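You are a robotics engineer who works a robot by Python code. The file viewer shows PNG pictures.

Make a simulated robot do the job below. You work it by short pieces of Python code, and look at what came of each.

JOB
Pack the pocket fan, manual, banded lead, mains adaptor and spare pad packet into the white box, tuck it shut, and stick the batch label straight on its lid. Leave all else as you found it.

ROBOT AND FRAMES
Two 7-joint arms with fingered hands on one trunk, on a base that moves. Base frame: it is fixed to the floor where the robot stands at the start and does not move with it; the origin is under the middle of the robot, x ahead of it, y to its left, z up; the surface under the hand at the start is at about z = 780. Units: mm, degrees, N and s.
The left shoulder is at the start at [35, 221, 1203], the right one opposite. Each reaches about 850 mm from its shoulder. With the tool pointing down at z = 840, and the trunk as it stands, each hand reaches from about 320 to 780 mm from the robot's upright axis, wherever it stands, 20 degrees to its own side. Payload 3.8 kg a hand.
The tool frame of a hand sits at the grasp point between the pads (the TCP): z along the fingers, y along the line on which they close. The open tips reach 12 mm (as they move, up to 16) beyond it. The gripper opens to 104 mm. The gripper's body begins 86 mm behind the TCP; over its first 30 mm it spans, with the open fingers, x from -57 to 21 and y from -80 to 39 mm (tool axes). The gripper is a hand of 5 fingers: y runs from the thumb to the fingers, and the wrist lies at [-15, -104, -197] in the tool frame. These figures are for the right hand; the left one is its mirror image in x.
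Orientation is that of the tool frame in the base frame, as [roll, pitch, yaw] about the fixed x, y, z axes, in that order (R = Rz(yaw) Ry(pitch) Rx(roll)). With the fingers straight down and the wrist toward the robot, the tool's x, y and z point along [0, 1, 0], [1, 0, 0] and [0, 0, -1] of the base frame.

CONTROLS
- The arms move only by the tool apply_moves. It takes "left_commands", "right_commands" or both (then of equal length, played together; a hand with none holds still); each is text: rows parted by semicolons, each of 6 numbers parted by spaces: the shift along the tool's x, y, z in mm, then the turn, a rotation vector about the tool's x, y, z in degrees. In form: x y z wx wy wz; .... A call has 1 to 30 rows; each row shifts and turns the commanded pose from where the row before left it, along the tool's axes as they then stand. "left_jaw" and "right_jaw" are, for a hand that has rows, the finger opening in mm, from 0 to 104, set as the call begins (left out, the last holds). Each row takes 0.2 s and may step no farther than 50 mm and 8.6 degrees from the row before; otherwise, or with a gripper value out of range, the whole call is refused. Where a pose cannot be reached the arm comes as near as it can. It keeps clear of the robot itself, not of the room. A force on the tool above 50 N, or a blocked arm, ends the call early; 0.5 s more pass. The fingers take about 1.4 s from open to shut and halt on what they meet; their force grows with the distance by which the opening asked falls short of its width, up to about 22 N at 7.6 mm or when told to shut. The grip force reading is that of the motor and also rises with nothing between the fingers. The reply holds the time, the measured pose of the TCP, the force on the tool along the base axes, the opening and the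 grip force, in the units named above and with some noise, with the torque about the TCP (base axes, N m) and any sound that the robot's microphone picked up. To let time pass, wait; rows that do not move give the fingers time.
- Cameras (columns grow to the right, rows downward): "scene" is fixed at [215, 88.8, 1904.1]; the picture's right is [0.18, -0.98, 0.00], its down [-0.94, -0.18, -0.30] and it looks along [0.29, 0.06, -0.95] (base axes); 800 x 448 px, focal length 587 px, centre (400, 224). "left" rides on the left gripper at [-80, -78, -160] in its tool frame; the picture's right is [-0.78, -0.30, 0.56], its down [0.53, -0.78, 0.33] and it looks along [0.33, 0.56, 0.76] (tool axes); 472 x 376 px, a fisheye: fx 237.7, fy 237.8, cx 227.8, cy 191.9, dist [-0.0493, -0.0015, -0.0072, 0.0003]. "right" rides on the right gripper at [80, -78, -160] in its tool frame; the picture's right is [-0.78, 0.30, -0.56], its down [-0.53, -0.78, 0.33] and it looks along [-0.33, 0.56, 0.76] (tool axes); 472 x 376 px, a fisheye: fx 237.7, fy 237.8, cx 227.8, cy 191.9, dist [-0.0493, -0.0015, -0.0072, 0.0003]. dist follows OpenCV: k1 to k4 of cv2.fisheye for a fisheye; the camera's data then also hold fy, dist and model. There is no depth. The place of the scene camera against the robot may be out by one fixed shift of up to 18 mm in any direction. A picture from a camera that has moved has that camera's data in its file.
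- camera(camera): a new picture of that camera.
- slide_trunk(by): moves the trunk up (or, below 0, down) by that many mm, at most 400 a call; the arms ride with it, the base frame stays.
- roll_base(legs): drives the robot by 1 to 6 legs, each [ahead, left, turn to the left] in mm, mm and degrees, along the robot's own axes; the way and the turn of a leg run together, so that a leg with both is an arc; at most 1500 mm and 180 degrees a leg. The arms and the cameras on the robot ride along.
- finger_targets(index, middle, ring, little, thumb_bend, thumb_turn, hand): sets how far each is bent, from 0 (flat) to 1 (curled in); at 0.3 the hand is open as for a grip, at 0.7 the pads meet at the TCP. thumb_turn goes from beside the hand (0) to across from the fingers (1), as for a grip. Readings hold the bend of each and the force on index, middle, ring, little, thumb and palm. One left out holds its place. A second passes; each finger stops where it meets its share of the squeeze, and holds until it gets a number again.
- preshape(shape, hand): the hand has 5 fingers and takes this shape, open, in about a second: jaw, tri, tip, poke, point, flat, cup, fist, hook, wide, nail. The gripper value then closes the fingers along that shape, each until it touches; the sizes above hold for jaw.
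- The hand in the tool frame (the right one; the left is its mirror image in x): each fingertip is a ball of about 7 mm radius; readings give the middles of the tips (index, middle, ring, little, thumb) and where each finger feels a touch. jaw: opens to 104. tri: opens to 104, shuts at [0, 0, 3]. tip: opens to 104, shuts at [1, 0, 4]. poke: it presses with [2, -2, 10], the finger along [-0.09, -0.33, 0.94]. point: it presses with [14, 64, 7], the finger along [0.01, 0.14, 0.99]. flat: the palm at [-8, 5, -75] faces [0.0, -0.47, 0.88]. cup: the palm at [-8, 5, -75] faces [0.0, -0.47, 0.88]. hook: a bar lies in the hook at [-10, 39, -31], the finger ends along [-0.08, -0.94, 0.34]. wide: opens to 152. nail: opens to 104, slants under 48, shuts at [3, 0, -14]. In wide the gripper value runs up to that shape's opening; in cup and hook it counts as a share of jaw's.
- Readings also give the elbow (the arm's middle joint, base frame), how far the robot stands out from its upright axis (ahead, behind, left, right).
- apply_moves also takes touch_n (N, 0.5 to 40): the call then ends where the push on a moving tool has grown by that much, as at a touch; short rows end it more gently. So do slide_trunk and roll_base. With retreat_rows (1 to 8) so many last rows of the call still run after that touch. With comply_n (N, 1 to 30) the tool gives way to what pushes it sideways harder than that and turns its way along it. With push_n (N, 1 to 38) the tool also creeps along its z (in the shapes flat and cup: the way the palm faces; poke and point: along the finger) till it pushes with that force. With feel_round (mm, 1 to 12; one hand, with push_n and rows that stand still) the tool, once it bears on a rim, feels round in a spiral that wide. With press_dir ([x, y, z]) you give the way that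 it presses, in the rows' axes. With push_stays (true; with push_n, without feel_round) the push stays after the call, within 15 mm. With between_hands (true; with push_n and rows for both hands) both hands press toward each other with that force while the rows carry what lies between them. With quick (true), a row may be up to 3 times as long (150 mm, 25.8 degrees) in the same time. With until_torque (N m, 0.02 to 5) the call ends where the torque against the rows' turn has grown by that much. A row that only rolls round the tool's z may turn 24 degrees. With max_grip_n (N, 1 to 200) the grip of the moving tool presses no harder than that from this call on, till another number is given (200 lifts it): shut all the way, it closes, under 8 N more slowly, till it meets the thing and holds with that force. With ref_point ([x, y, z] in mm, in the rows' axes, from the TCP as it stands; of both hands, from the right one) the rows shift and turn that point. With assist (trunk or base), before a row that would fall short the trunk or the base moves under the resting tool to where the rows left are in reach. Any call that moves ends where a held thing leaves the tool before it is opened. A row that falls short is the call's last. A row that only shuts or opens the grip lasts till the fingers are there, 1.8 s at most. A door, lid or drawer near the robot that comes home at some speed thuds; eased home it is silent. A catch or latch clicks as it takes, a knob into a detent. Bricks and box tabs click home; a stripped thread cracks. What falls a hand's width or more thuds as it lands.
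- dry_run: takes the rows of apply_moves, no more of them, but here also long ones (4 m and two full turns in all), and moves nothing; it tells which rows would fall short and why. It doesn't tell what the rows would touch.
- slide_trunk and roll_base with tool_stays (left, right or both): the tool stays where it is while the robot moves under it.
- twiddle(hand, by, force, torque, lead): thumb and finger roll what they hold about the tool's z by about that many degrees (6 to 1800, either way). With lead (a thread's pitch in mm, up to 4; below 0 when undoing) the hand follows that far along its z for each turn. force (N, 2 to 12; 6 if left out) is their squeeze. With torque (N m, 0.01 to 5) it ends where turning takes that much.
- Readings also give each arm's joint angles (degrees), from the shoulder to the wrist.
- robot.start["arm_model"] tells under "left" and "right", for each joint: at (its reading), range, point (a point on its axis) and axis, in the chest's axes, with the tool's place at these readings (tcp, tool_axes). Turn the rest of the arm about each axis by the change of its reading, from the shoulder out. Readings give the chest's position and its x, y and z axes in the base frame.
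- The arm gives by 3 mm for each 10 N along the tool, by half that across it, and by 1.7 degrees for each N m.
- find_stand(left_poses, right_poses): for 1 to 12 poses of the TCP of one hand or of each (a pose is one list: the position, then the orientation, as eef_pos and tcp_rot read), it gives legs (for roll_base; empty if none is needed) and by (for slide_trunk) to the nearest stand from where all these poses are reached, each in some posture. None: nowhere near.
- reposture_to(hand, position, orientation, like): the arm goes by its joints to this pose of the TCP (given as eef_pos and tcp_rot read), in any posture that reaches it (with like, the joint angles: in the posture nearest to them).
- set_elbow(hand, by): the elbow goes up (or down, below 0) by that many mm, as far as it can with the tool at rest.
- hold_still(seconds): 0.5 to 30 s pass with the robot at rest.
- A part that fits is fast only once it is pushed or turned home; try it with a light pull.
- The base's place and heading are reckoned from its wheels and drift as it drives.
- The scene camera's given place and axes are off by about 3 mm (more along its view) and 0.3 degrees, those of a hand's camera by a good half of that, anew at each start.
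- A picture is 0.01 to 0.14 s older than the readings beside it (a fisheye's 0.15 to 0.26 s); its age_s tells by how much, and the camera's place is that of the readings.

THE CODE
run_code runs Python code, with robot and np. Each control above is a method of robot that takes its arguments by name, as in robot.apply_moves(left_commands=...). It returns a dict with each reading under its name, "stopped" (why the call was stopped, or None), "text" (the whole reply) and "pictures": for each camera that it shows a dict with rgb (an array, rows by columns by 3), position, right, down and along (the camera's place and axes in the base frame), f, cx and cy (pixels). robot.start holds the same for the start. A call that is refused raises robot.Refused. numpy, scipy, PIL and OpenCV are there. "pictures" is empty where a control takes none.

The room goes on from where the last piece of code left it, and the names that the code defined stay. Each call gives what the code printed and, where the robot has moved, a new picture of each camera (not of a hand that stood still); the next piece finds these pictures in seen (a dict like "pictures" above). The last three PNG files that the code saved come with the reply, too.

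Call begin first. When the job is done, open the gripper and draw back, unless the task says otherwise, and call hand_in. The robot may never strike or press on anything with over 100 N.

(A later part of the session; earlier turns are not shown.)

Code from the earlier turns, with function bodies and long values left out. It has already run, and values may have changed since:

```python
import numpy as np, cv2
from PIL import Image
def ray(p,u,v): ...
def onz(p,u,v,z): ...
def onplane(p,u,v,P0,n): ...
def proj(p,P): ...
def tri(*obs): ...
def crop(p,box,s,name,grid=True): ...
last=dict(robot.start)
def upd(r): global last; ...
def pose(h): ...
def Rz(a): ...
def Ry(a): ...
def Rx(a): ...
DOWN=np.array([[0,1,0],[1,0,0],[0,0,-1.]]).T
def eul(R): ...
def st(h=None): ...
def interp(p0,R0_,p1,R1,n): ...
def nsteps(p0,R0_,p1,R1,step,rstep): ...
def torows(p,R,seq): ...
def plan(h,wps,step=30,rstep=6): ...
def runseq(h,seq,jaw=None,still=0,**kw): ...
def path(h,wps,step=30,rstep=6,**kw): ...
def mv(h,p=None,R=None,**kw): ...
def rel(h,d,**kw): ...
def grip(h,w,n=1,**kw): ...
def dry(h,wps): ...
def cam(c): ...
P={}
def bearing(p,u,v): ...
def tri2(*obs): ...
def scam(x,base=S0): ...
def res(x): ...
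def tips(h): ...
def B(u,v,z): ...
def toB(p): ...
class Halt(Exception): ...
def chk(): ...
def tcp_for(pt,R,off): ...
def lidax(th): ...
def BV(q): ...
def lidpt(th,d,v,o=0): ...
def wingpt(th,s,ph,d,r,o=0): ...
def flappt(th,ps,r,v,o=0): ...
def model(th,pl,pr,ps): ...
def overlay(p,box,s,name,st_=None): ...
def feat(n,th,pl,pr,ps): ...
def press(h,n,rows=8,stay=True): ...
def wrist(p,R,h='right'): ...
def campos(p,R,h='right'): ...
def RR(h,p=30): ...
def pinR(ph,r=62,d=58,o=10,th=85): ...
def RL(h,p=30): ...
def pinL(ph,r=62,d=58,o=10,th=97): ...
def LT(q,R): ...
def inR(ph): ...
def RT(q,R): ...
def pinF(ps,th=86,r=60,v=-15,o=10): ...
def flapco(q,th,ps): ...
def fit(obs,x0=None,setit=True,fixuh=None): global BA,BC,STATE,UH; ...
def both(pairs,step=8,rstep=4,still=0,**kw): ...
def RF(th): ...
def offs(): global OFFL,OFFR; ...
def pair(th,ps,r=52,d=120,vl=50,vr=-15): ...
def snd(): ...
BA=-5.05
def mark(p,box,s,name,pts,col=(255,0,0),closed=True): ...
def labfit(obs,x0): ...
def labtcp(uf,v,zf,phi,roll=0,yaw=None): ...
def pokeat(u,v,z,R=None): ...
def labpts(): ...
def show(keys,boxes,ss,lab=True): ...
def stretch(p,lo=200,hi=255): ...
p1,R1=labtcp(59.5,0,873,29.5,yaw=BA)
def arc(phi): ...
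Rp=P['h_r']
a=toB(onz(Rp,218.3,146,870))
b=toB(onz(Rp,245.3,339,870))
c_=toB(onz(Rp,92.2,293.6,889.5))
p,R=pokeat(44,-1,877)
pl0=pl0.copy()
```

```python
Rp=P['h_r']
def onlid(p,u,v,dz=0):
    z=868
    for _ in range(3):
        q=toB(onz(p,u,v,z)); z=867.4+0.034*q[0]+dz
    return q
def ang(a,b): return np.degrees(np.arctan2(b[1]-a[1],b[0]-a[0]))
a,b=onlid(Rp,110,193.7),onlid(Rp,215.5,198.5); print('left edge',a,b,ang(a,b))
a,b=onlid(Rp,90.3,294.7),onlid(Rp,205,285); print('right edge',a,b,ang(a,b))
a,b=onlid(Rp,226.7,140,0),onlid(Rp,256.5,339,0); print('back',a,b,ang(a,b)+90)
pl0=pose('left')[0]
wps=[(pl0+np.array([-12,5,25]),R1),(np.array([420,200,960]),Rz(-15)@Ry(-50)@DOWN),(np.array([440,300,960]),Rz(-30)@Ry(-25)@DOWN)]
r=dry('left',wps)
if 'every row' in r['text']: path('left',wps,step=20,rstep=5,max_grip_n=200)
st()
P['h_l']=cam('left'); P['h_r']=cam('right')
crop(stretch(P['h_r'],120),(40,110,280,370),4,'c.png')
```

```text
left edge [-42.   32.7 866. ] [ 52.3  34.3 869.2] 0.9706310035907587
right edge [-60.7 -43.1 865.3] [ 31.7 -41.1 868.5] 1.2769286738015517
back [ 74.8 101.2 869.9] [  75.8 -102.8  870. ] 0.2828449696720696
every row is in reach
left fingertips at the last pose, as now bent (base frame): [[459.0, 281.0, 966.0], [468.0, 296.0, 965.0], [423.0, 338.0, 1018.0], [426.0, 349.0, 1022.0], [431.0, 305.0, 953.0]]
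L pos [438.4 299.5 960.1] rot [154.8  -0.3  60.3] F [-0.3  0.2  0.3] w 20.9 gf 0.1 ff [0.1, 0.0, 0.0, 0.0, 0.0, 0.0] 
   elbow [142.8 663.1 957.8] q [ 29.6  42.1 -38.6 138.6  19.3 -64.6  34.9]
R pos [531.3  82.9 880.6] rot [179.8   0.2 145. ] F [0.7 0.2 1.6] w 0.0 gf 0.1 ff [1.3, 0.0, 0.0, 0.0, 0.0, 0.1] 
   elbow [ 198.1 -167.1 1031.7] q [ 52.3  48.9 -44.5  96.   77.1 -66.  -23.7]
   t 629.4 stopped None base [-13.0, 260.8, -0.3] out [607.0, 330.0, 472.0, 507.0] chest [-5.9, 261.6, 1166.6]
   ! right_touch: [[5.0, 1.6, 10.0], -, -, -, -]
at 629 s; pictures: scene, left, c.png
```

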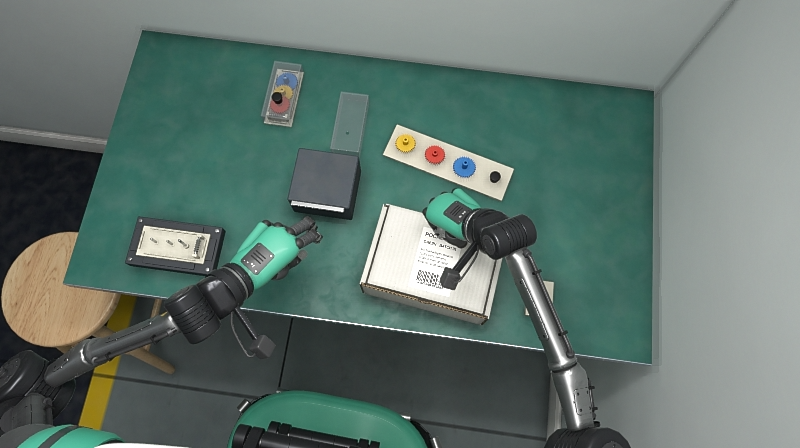

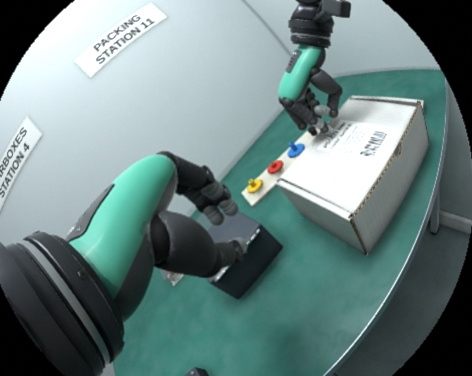

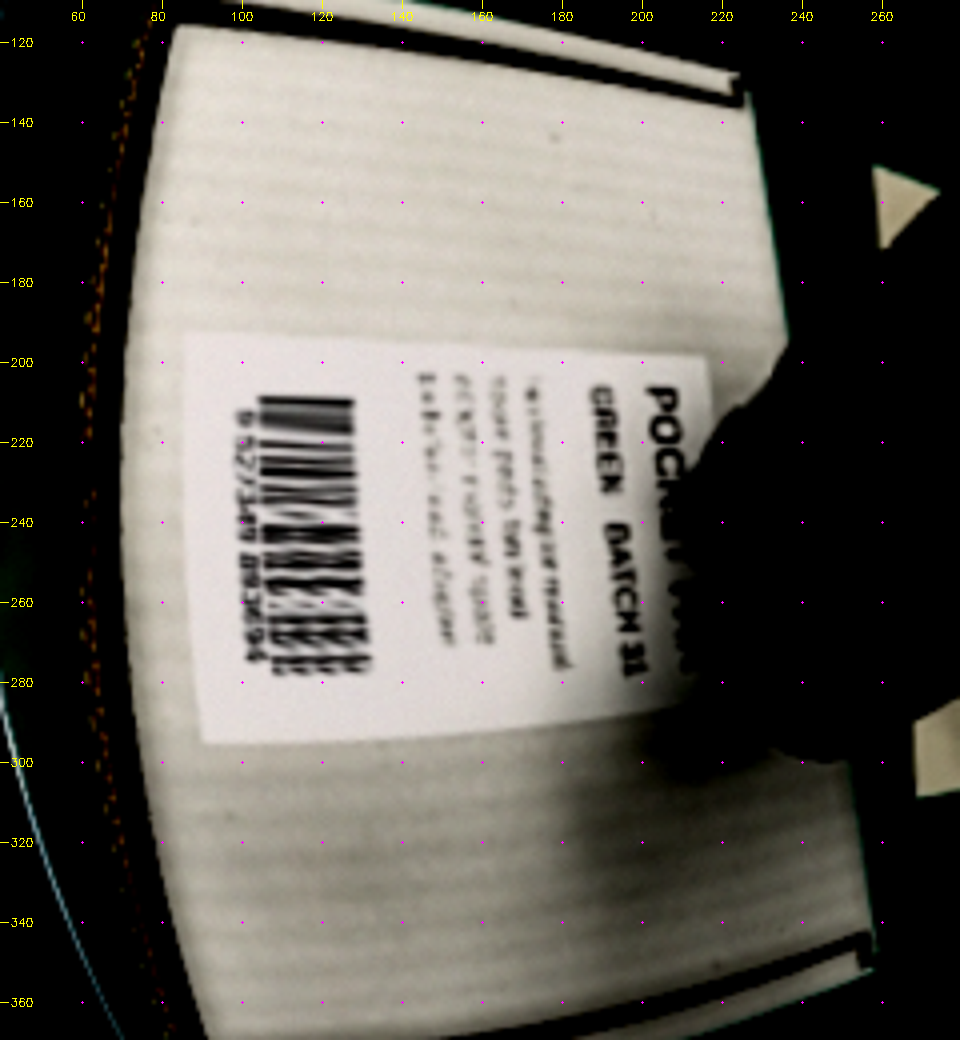

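```python
def zl(u): return 867.4+0.034*u+9
def dab(u,v,n=6,rows=7):
    path('right',[pokeat(u,v,zl(u)+9),pokeat(u,v,zl(u)+1.5)],step=12,still=1); chk()
    press('right',n,rows=rows,stay=False)
    print((u,v),last['stopped'],np.round(toB(tips('right')[0]),1),last['right_mean force'],last['right_finger forces'][0],snd())
    rel('right',[0,0,10])
press('right',6,rows=8,stay=False)
print(last['stopped'],np.round(toB(tips('right')[0]),1),last['right_mean force'],last['right_finger forces'][0],snd())
rel('right',[0,0,10])
for u,v in [(-4,-4),(-48,-4),(-48,24),(-48,-32)]: dab(u,v)
path('right',[pokeat(50,-10,905)],step=15,still=3)
P['h_r']=cam('right')
crop(stretch(P['h_r'],120),(40,110,280,370),4,'c.png')
```

```text
None [ 44.6   0.6 878.2] [-1.06, -0.73, 5.63] 5.3 []
(-4, -4) None [ -6.   -5.8 875.1] [0.55, -0.38, 4.79] 6.3 []
(-48, -4) None [-45.4  -3.2 873.7] [0.69, 0.47, 4.27] 6.3 []
(-48, 24) None [-48.5  21.5 873.1] [1.26, 0.06, 4.22] 6.2 []
(-48, -32) None [-47.3 -31.9 873. ] [0.45, -0.42, 5.11] 5.7 []
at 650 s; pictures: scene, right, c.png
```

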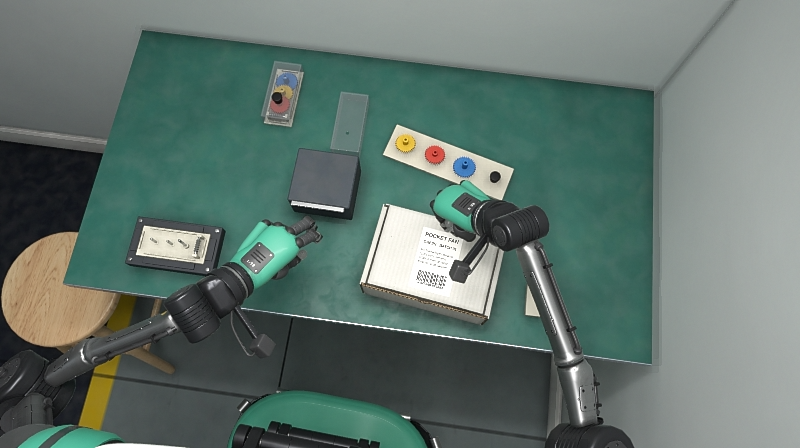

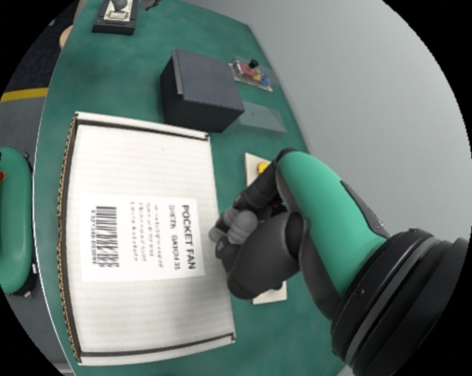

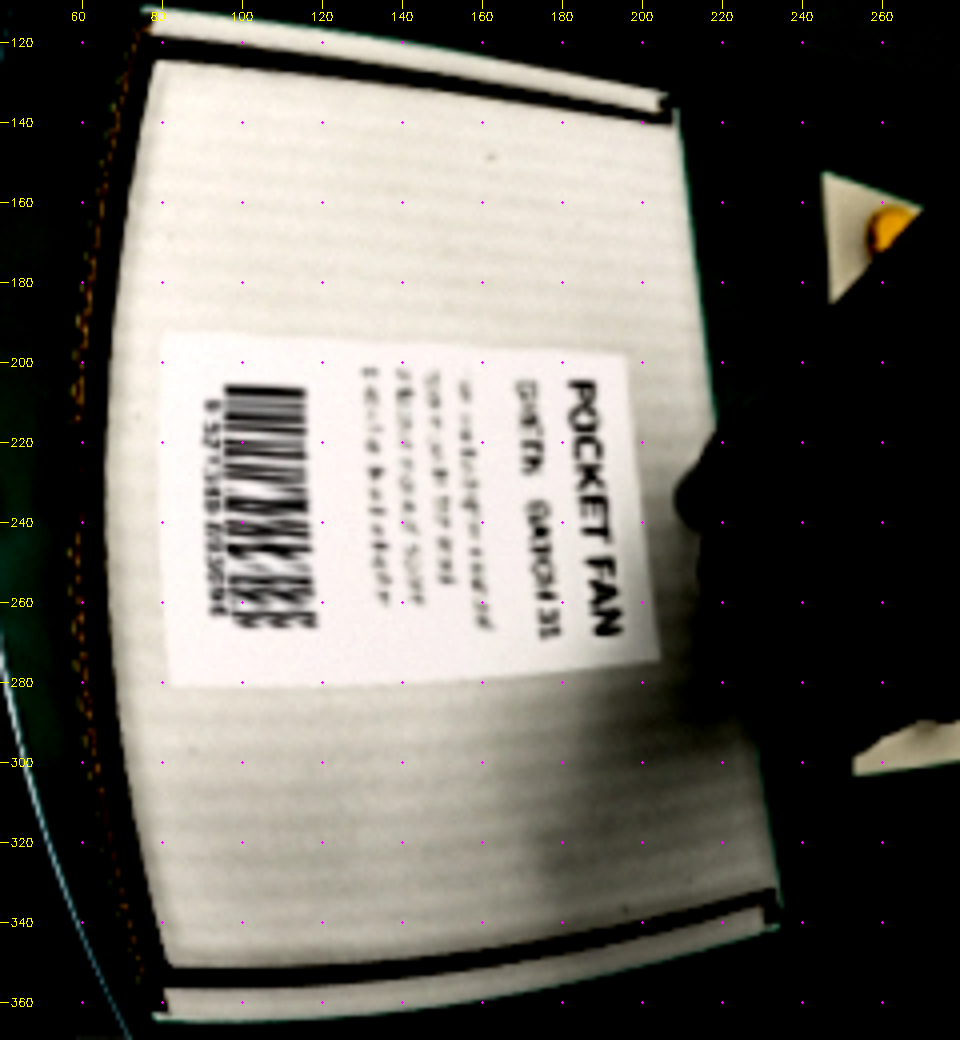

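```python
Rp=P['h_r']
cs=[onlid(Rp,*uv) for uv in [(80,192.4),(196,198.4),(204.6,274.4),(82.7,281)]]
print(np.round(cs,1),ang(cs[0],cs[1]),ang(cs[3],cs[2]),ang(cs[2],cs[1])-90,ang(cs[3],cs[0])-90)
lid=[onlid(Rp,*uv) for uv in [(78.3,124.4),(208,140.6),(233,331.2),(81.4,351.4)]]
print(np.round(lid,1),ang(lid[0],lid[1]),ang(lid[3],lid[2]),ang(lid[2],lid[1])-90,ang(lid[3],lid[0])-90)
for u,v in [(42,-30),(42,24),(19,24),(-4,24),(-27,24),(-27,-4),(-27,-32),(-4,-32),(19,-31),(19,-4)]: dab(u,v,n=6.5,rows=8)
dab(-4,-4,n=8.5,rows=10)
path('right',[pokeat(50,-10,905)],step=15,still=3)
P['h_r2']=cam('right')
crop(stretch(P['h_r2'],120),(40,110,280,370),4,'c.png')
```

```text
[[-61.6  32.1 865.3]
 [ 53.1  33.5 869.2]
 [ 53.1 -42.1 869.2]
 [-60.  -43.5 865.4]] 0.6809741214953796 0.6938738193973073 0.06490601271572416 1.2570086290160134
[[ -74.2  102.7  864.9]
 [  74.8  105.3  869.9]
 [  75.4 -105.7  870. ]
 [ -73.4 -106.8  864.9]] 0.9915972784882253 0.4255270080878479 0.1635452793828165 0.2344913024572577
(42, -30) None [ 44.  -28.8 878.3] [-0.29, 0.53, 5.26] 8.3 []
(42, 24) None [ 40.7  22.3 878.2] [0.84, 0.48, 5.12] 7.1 []
(19, 24) None [ 19.8  23.6 875.9] [0.49, -0.01, 5.37] 7.3 []
(-4, 24) None [ -5.9  21.3 875.4] [1.16, 0.27, 4.39] 5.9 []
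(-27, 24) None [-26.4  24.  875.3] [1.42, 0.02, 5.58] 7.3 []
(-27, -4) None [-29.8  -5.4 874.4] [0.55, -0.06, 4.45] 5.8 []
(-27, -32) None [-28.  -30.5 874. ] [-0.58, 0.22, 5.79] 5.8 []
(-4, -32) None [ -5.2 -33.2 876.4] [0.2, 0.63, 5.14] 6.8 []
(19, -31) None [ 16.4 -28.3 876.9] [0.3, -0.02, 5.27] 7.0 []
(19, -4) None [ 16.8  -6.4 876.3] [-0.4, 0.04, 5.32] 5.8 []
(-4, -4) None [ -6.9  -8.1 875.1] [0.51, -0.42, 7.47] 9.8 []
at 695 s; pictures: scene, right, c.png
```

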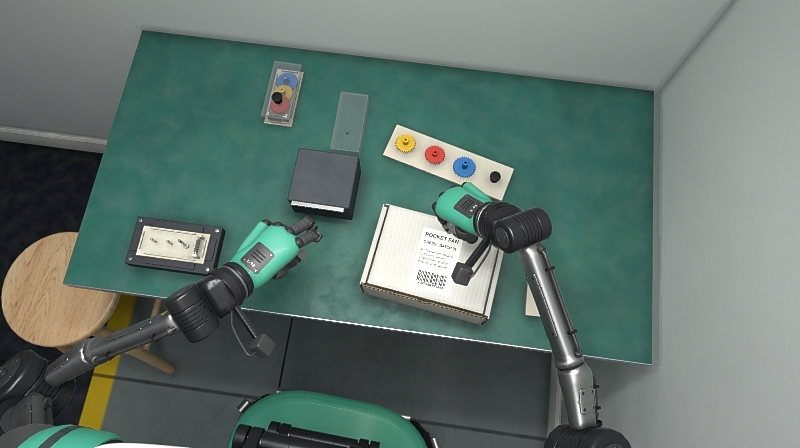

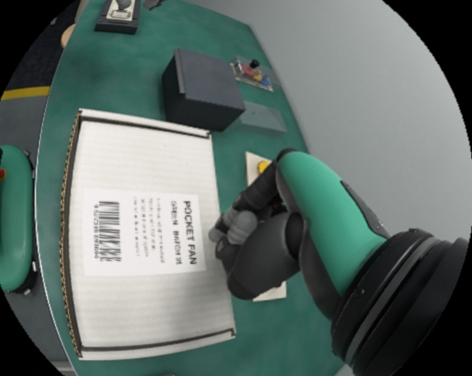

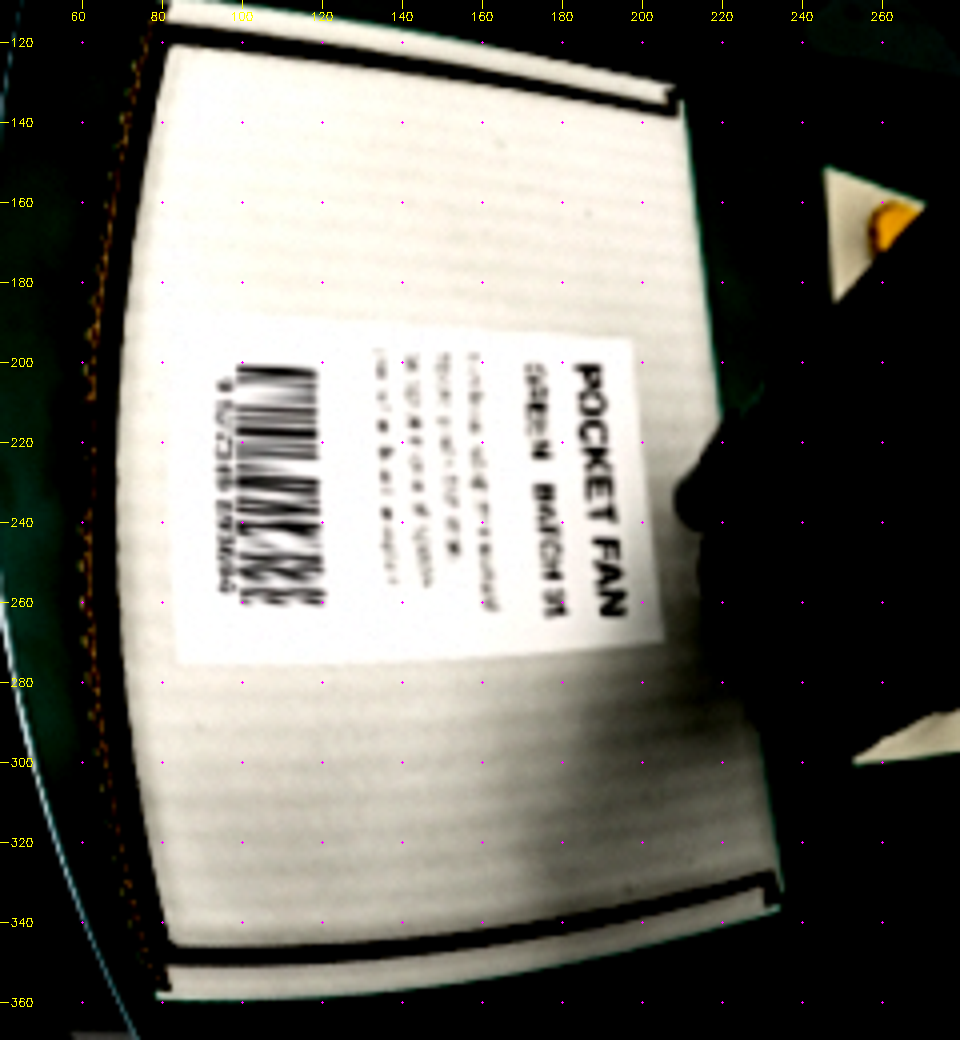

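```python
path('right',[pokeat(-4,-16,zl(-4)+9),pokeat(-4,-16,zl(-4)+1.5)],step=12,still=1); chk()
press('right',1.5,rows=5,stay=False)
R=pose('right')[1]; d=R.T@(Rz(BA)@np.array([0,2.5,0]))
rows='; '.join(['%.3f %.3f %.3f 0 0 0'%tuple(d)]*10+['0 0 0 0 0 0'])
upd(robot.apply_moves(right_commands=rows,push_n=1.5,press_dir=list(R.T@np.array([0,0,-1.]))))
print(last['stopped'],np.round(toB(tips('right')[0]),1),last['right_contact_force'],last['right_finger forces'][0],snd())
rel('right',[0,0,10])
path('right',[pokeat(50,-10,905)],step=15,still=3)
P['h_r3']=cam('right')
crop(stretch(P['h_r3'],120),(40,110,280,370),4,'c.png')
```

```text
None [ -2.9   8.9 876. ] [0.1, -0.2, 1.2] 1.6 []
at 702 s; pictures: scene, right, c.png
```

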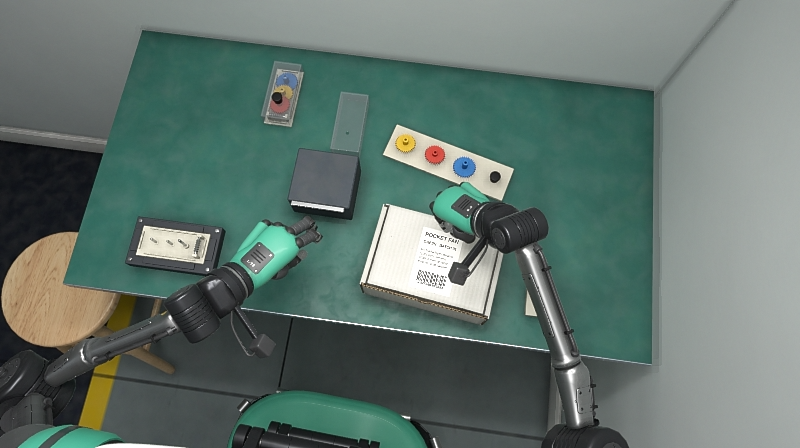

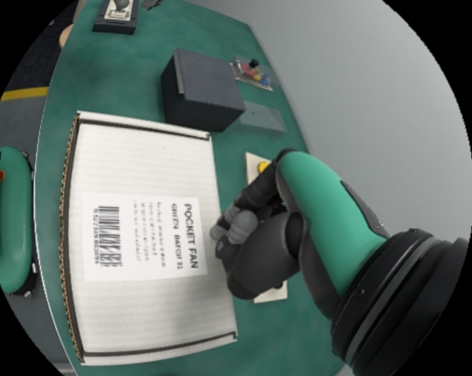

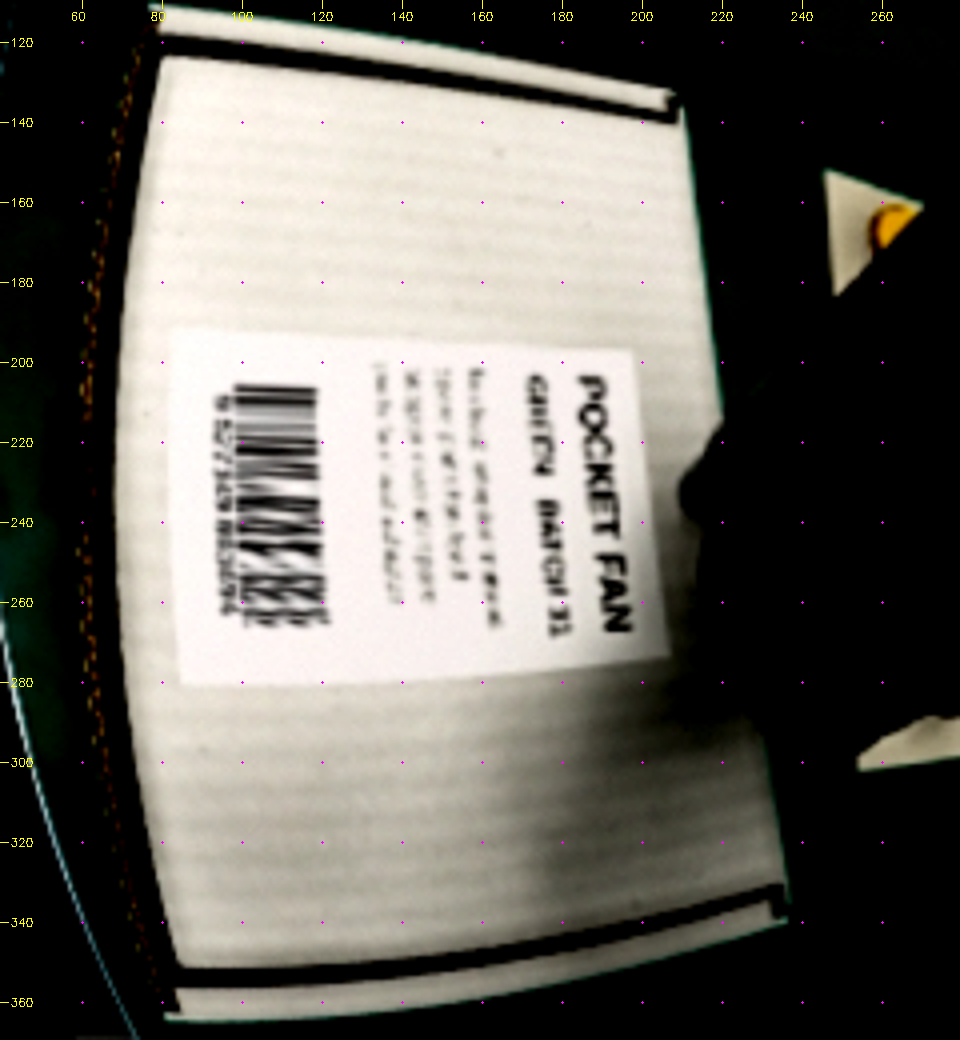

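```python
wps=[pokeat(30,-30,960),(np.array([410,-70,1000]),Rz(30)@DOWN)]
r=dry('right',wps)
if 'every row' in r['text']: path('right',wps,step=25,rstep=5)
wps=[(np.array([420,330,1010]),Rz(-35)@Ry(-10)@DOWN)]
r=dry('left',wps)
if 'every row' in r['text']: path('left',wps,step=25,rstep=5)
for h in ['left','right']:
    upd(robot.preshape(shape='jaw',hand=h)); grip(h,104,max_grip_n=200)
upd(robot.hold_still(seconds=5)); st()
s=cam('scene'); s0=robot.start['pictures']['scene']
a=np.vstack([s0['rgb'][20:380,40:700],s['rgb'][20:380,40:700]])
Image.fromarray(a).resize((1320,1440),Image.BICUBIC).save('a.png')
l=cam('left'); r_=cam('right')
crop(l,(220,60,440,280),4,'b.png',False); crop(r_,(30,30,270,300),4,'c.png',False)
```

```text
every row is in reach
right fingertips at the last pose, as now bent (base frame): [[408.0, -69.0, 997.0], [409.0, -82.0, 1047.0], [414.0, -97.0, 1056.0], [420.0, -108.0, 1062.0], [403.0, -68.0, 1041.0]]
every row is in reach
left fingertips at the last pose, as now bent (base frame): [[437.0, 311.0, 1011.0], [446.0, 324.0, 1011.0], [421.0, 360.0, 1075.0], [426.0, 370.0, 1080.0], [412.0, 336.0, 1006.0]]
L pos [ 418.9  330.2 1009.8] rot [169.9   0.   54.8] F [ 0.6 -0.5 -0.6] w 102.8 gf 0.0 ff [0.0, 0.0, 0.1, 0.0, 0.1, 0.1] 
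   elbow [ 195.3  664.5 1003.9] q [ 45.4  42.4 -32.8 136.   48.9 -84.4  27.7]
R pos [408.7 -71.9 998.4] rot [180.   -0.2 120. ] F [-0.8  0.   0.4] w 103.8 gf 0.0 ff [0.0, 0.1, 0.0, 0.1, 0.0, 0.1] 
   elbow [  17.2 -240.  1249.8] q [ 35.2 109.1 -30.8 124.3 109.2 -43.   -9.3]
   t 714.1 stopped None base [-13.0, 260.8, -0.3] out [509.0, 330.0, 478.0, 575.0] chest [-6.3, 259.7, 1169.7]
at 714 s; pictures: scene, right, left, a.png, b.png, c.png
```

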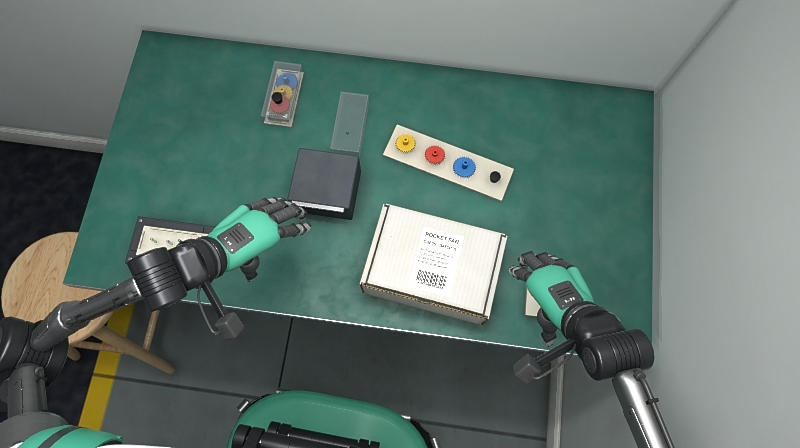

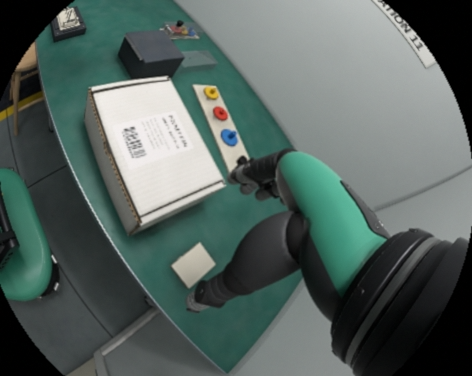

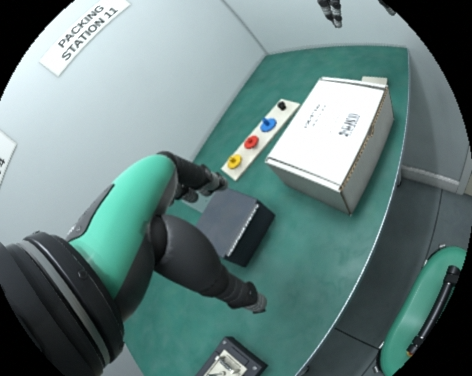

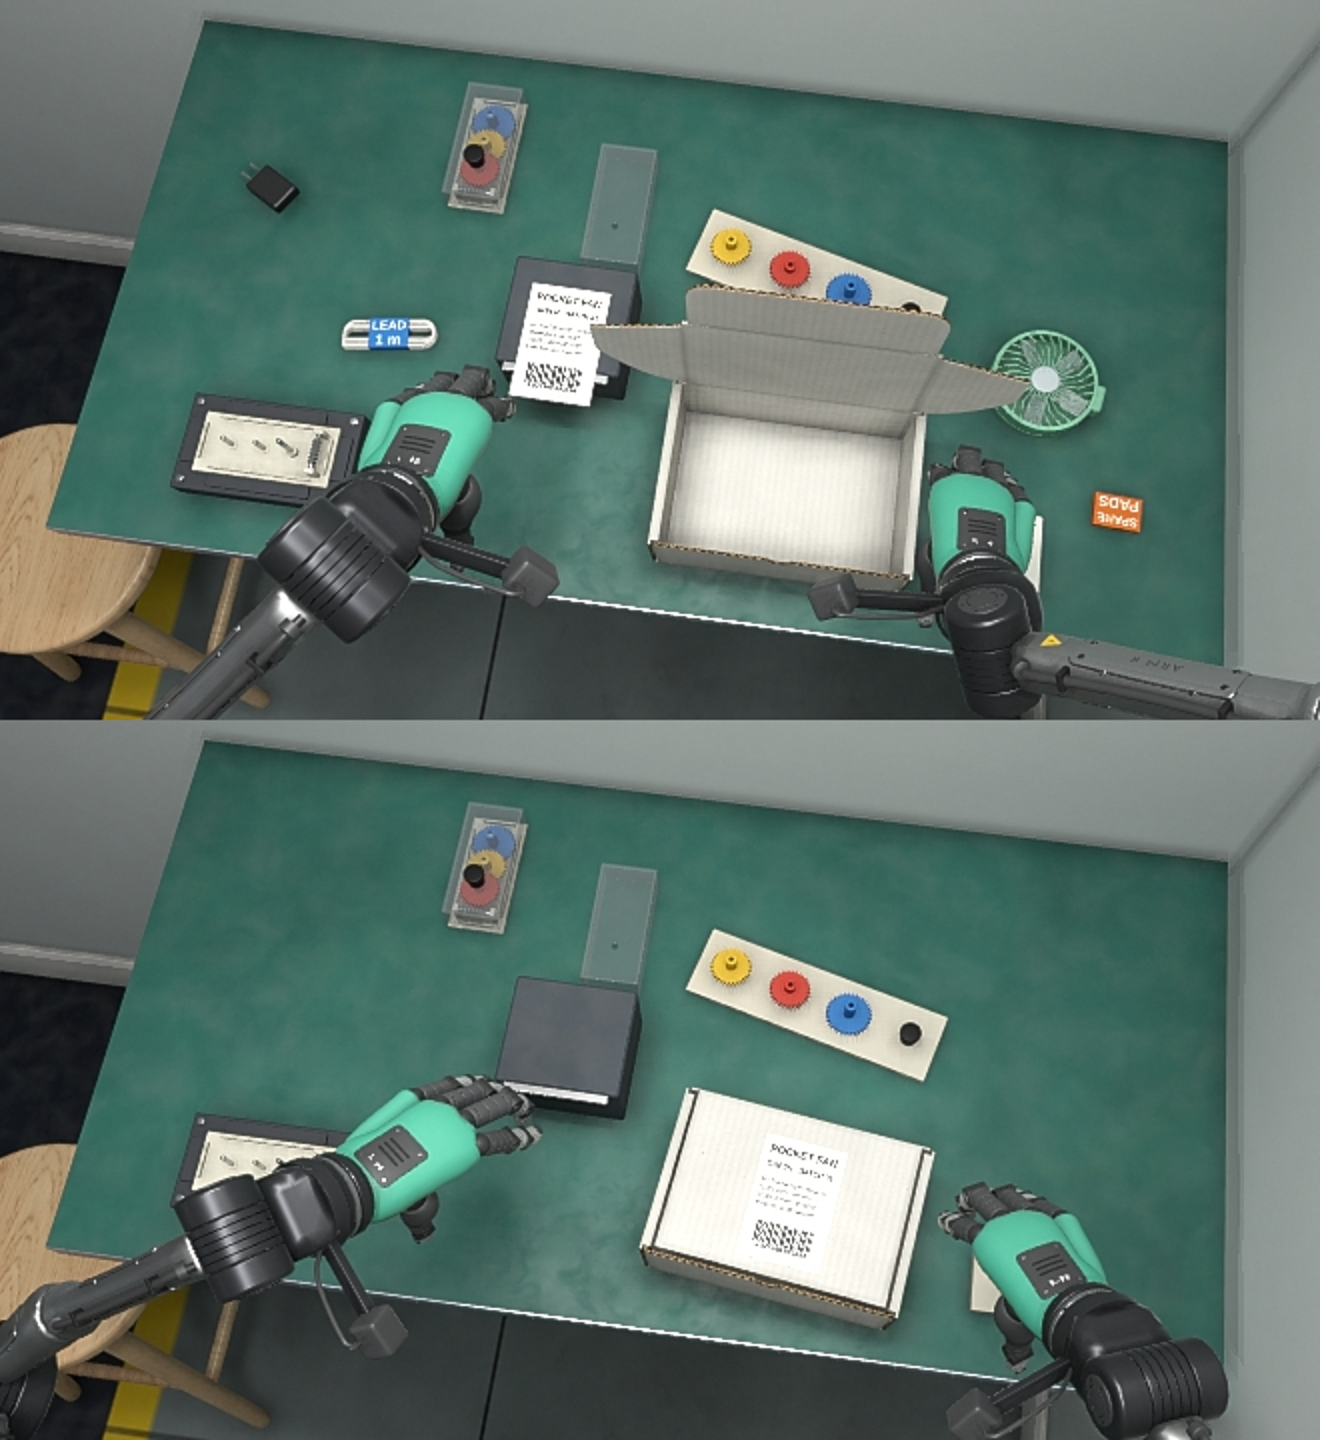

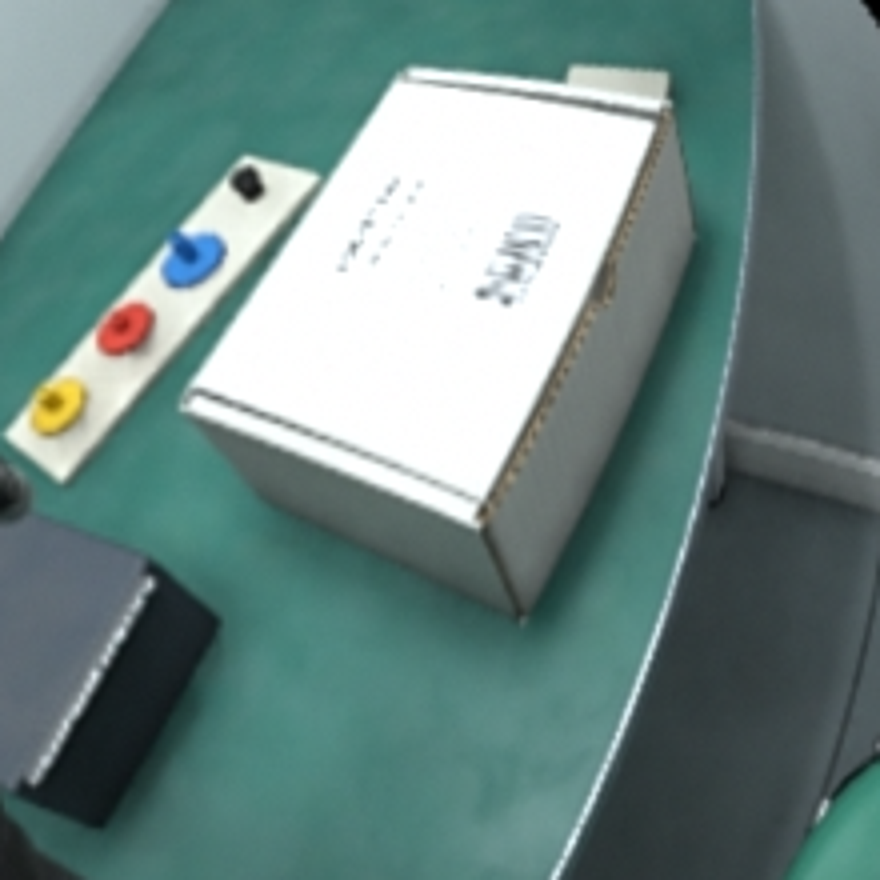

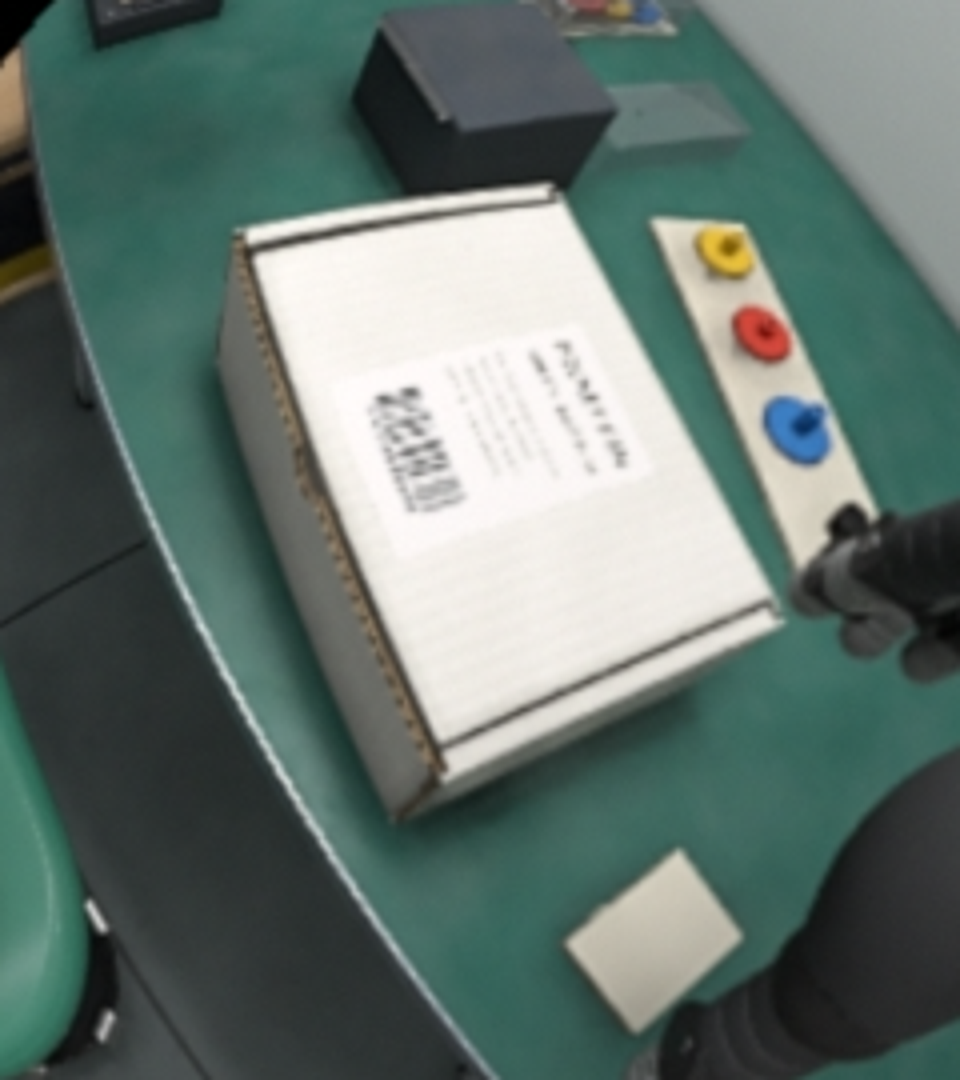

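Request:
hand_in()

```text
Handed in.
```

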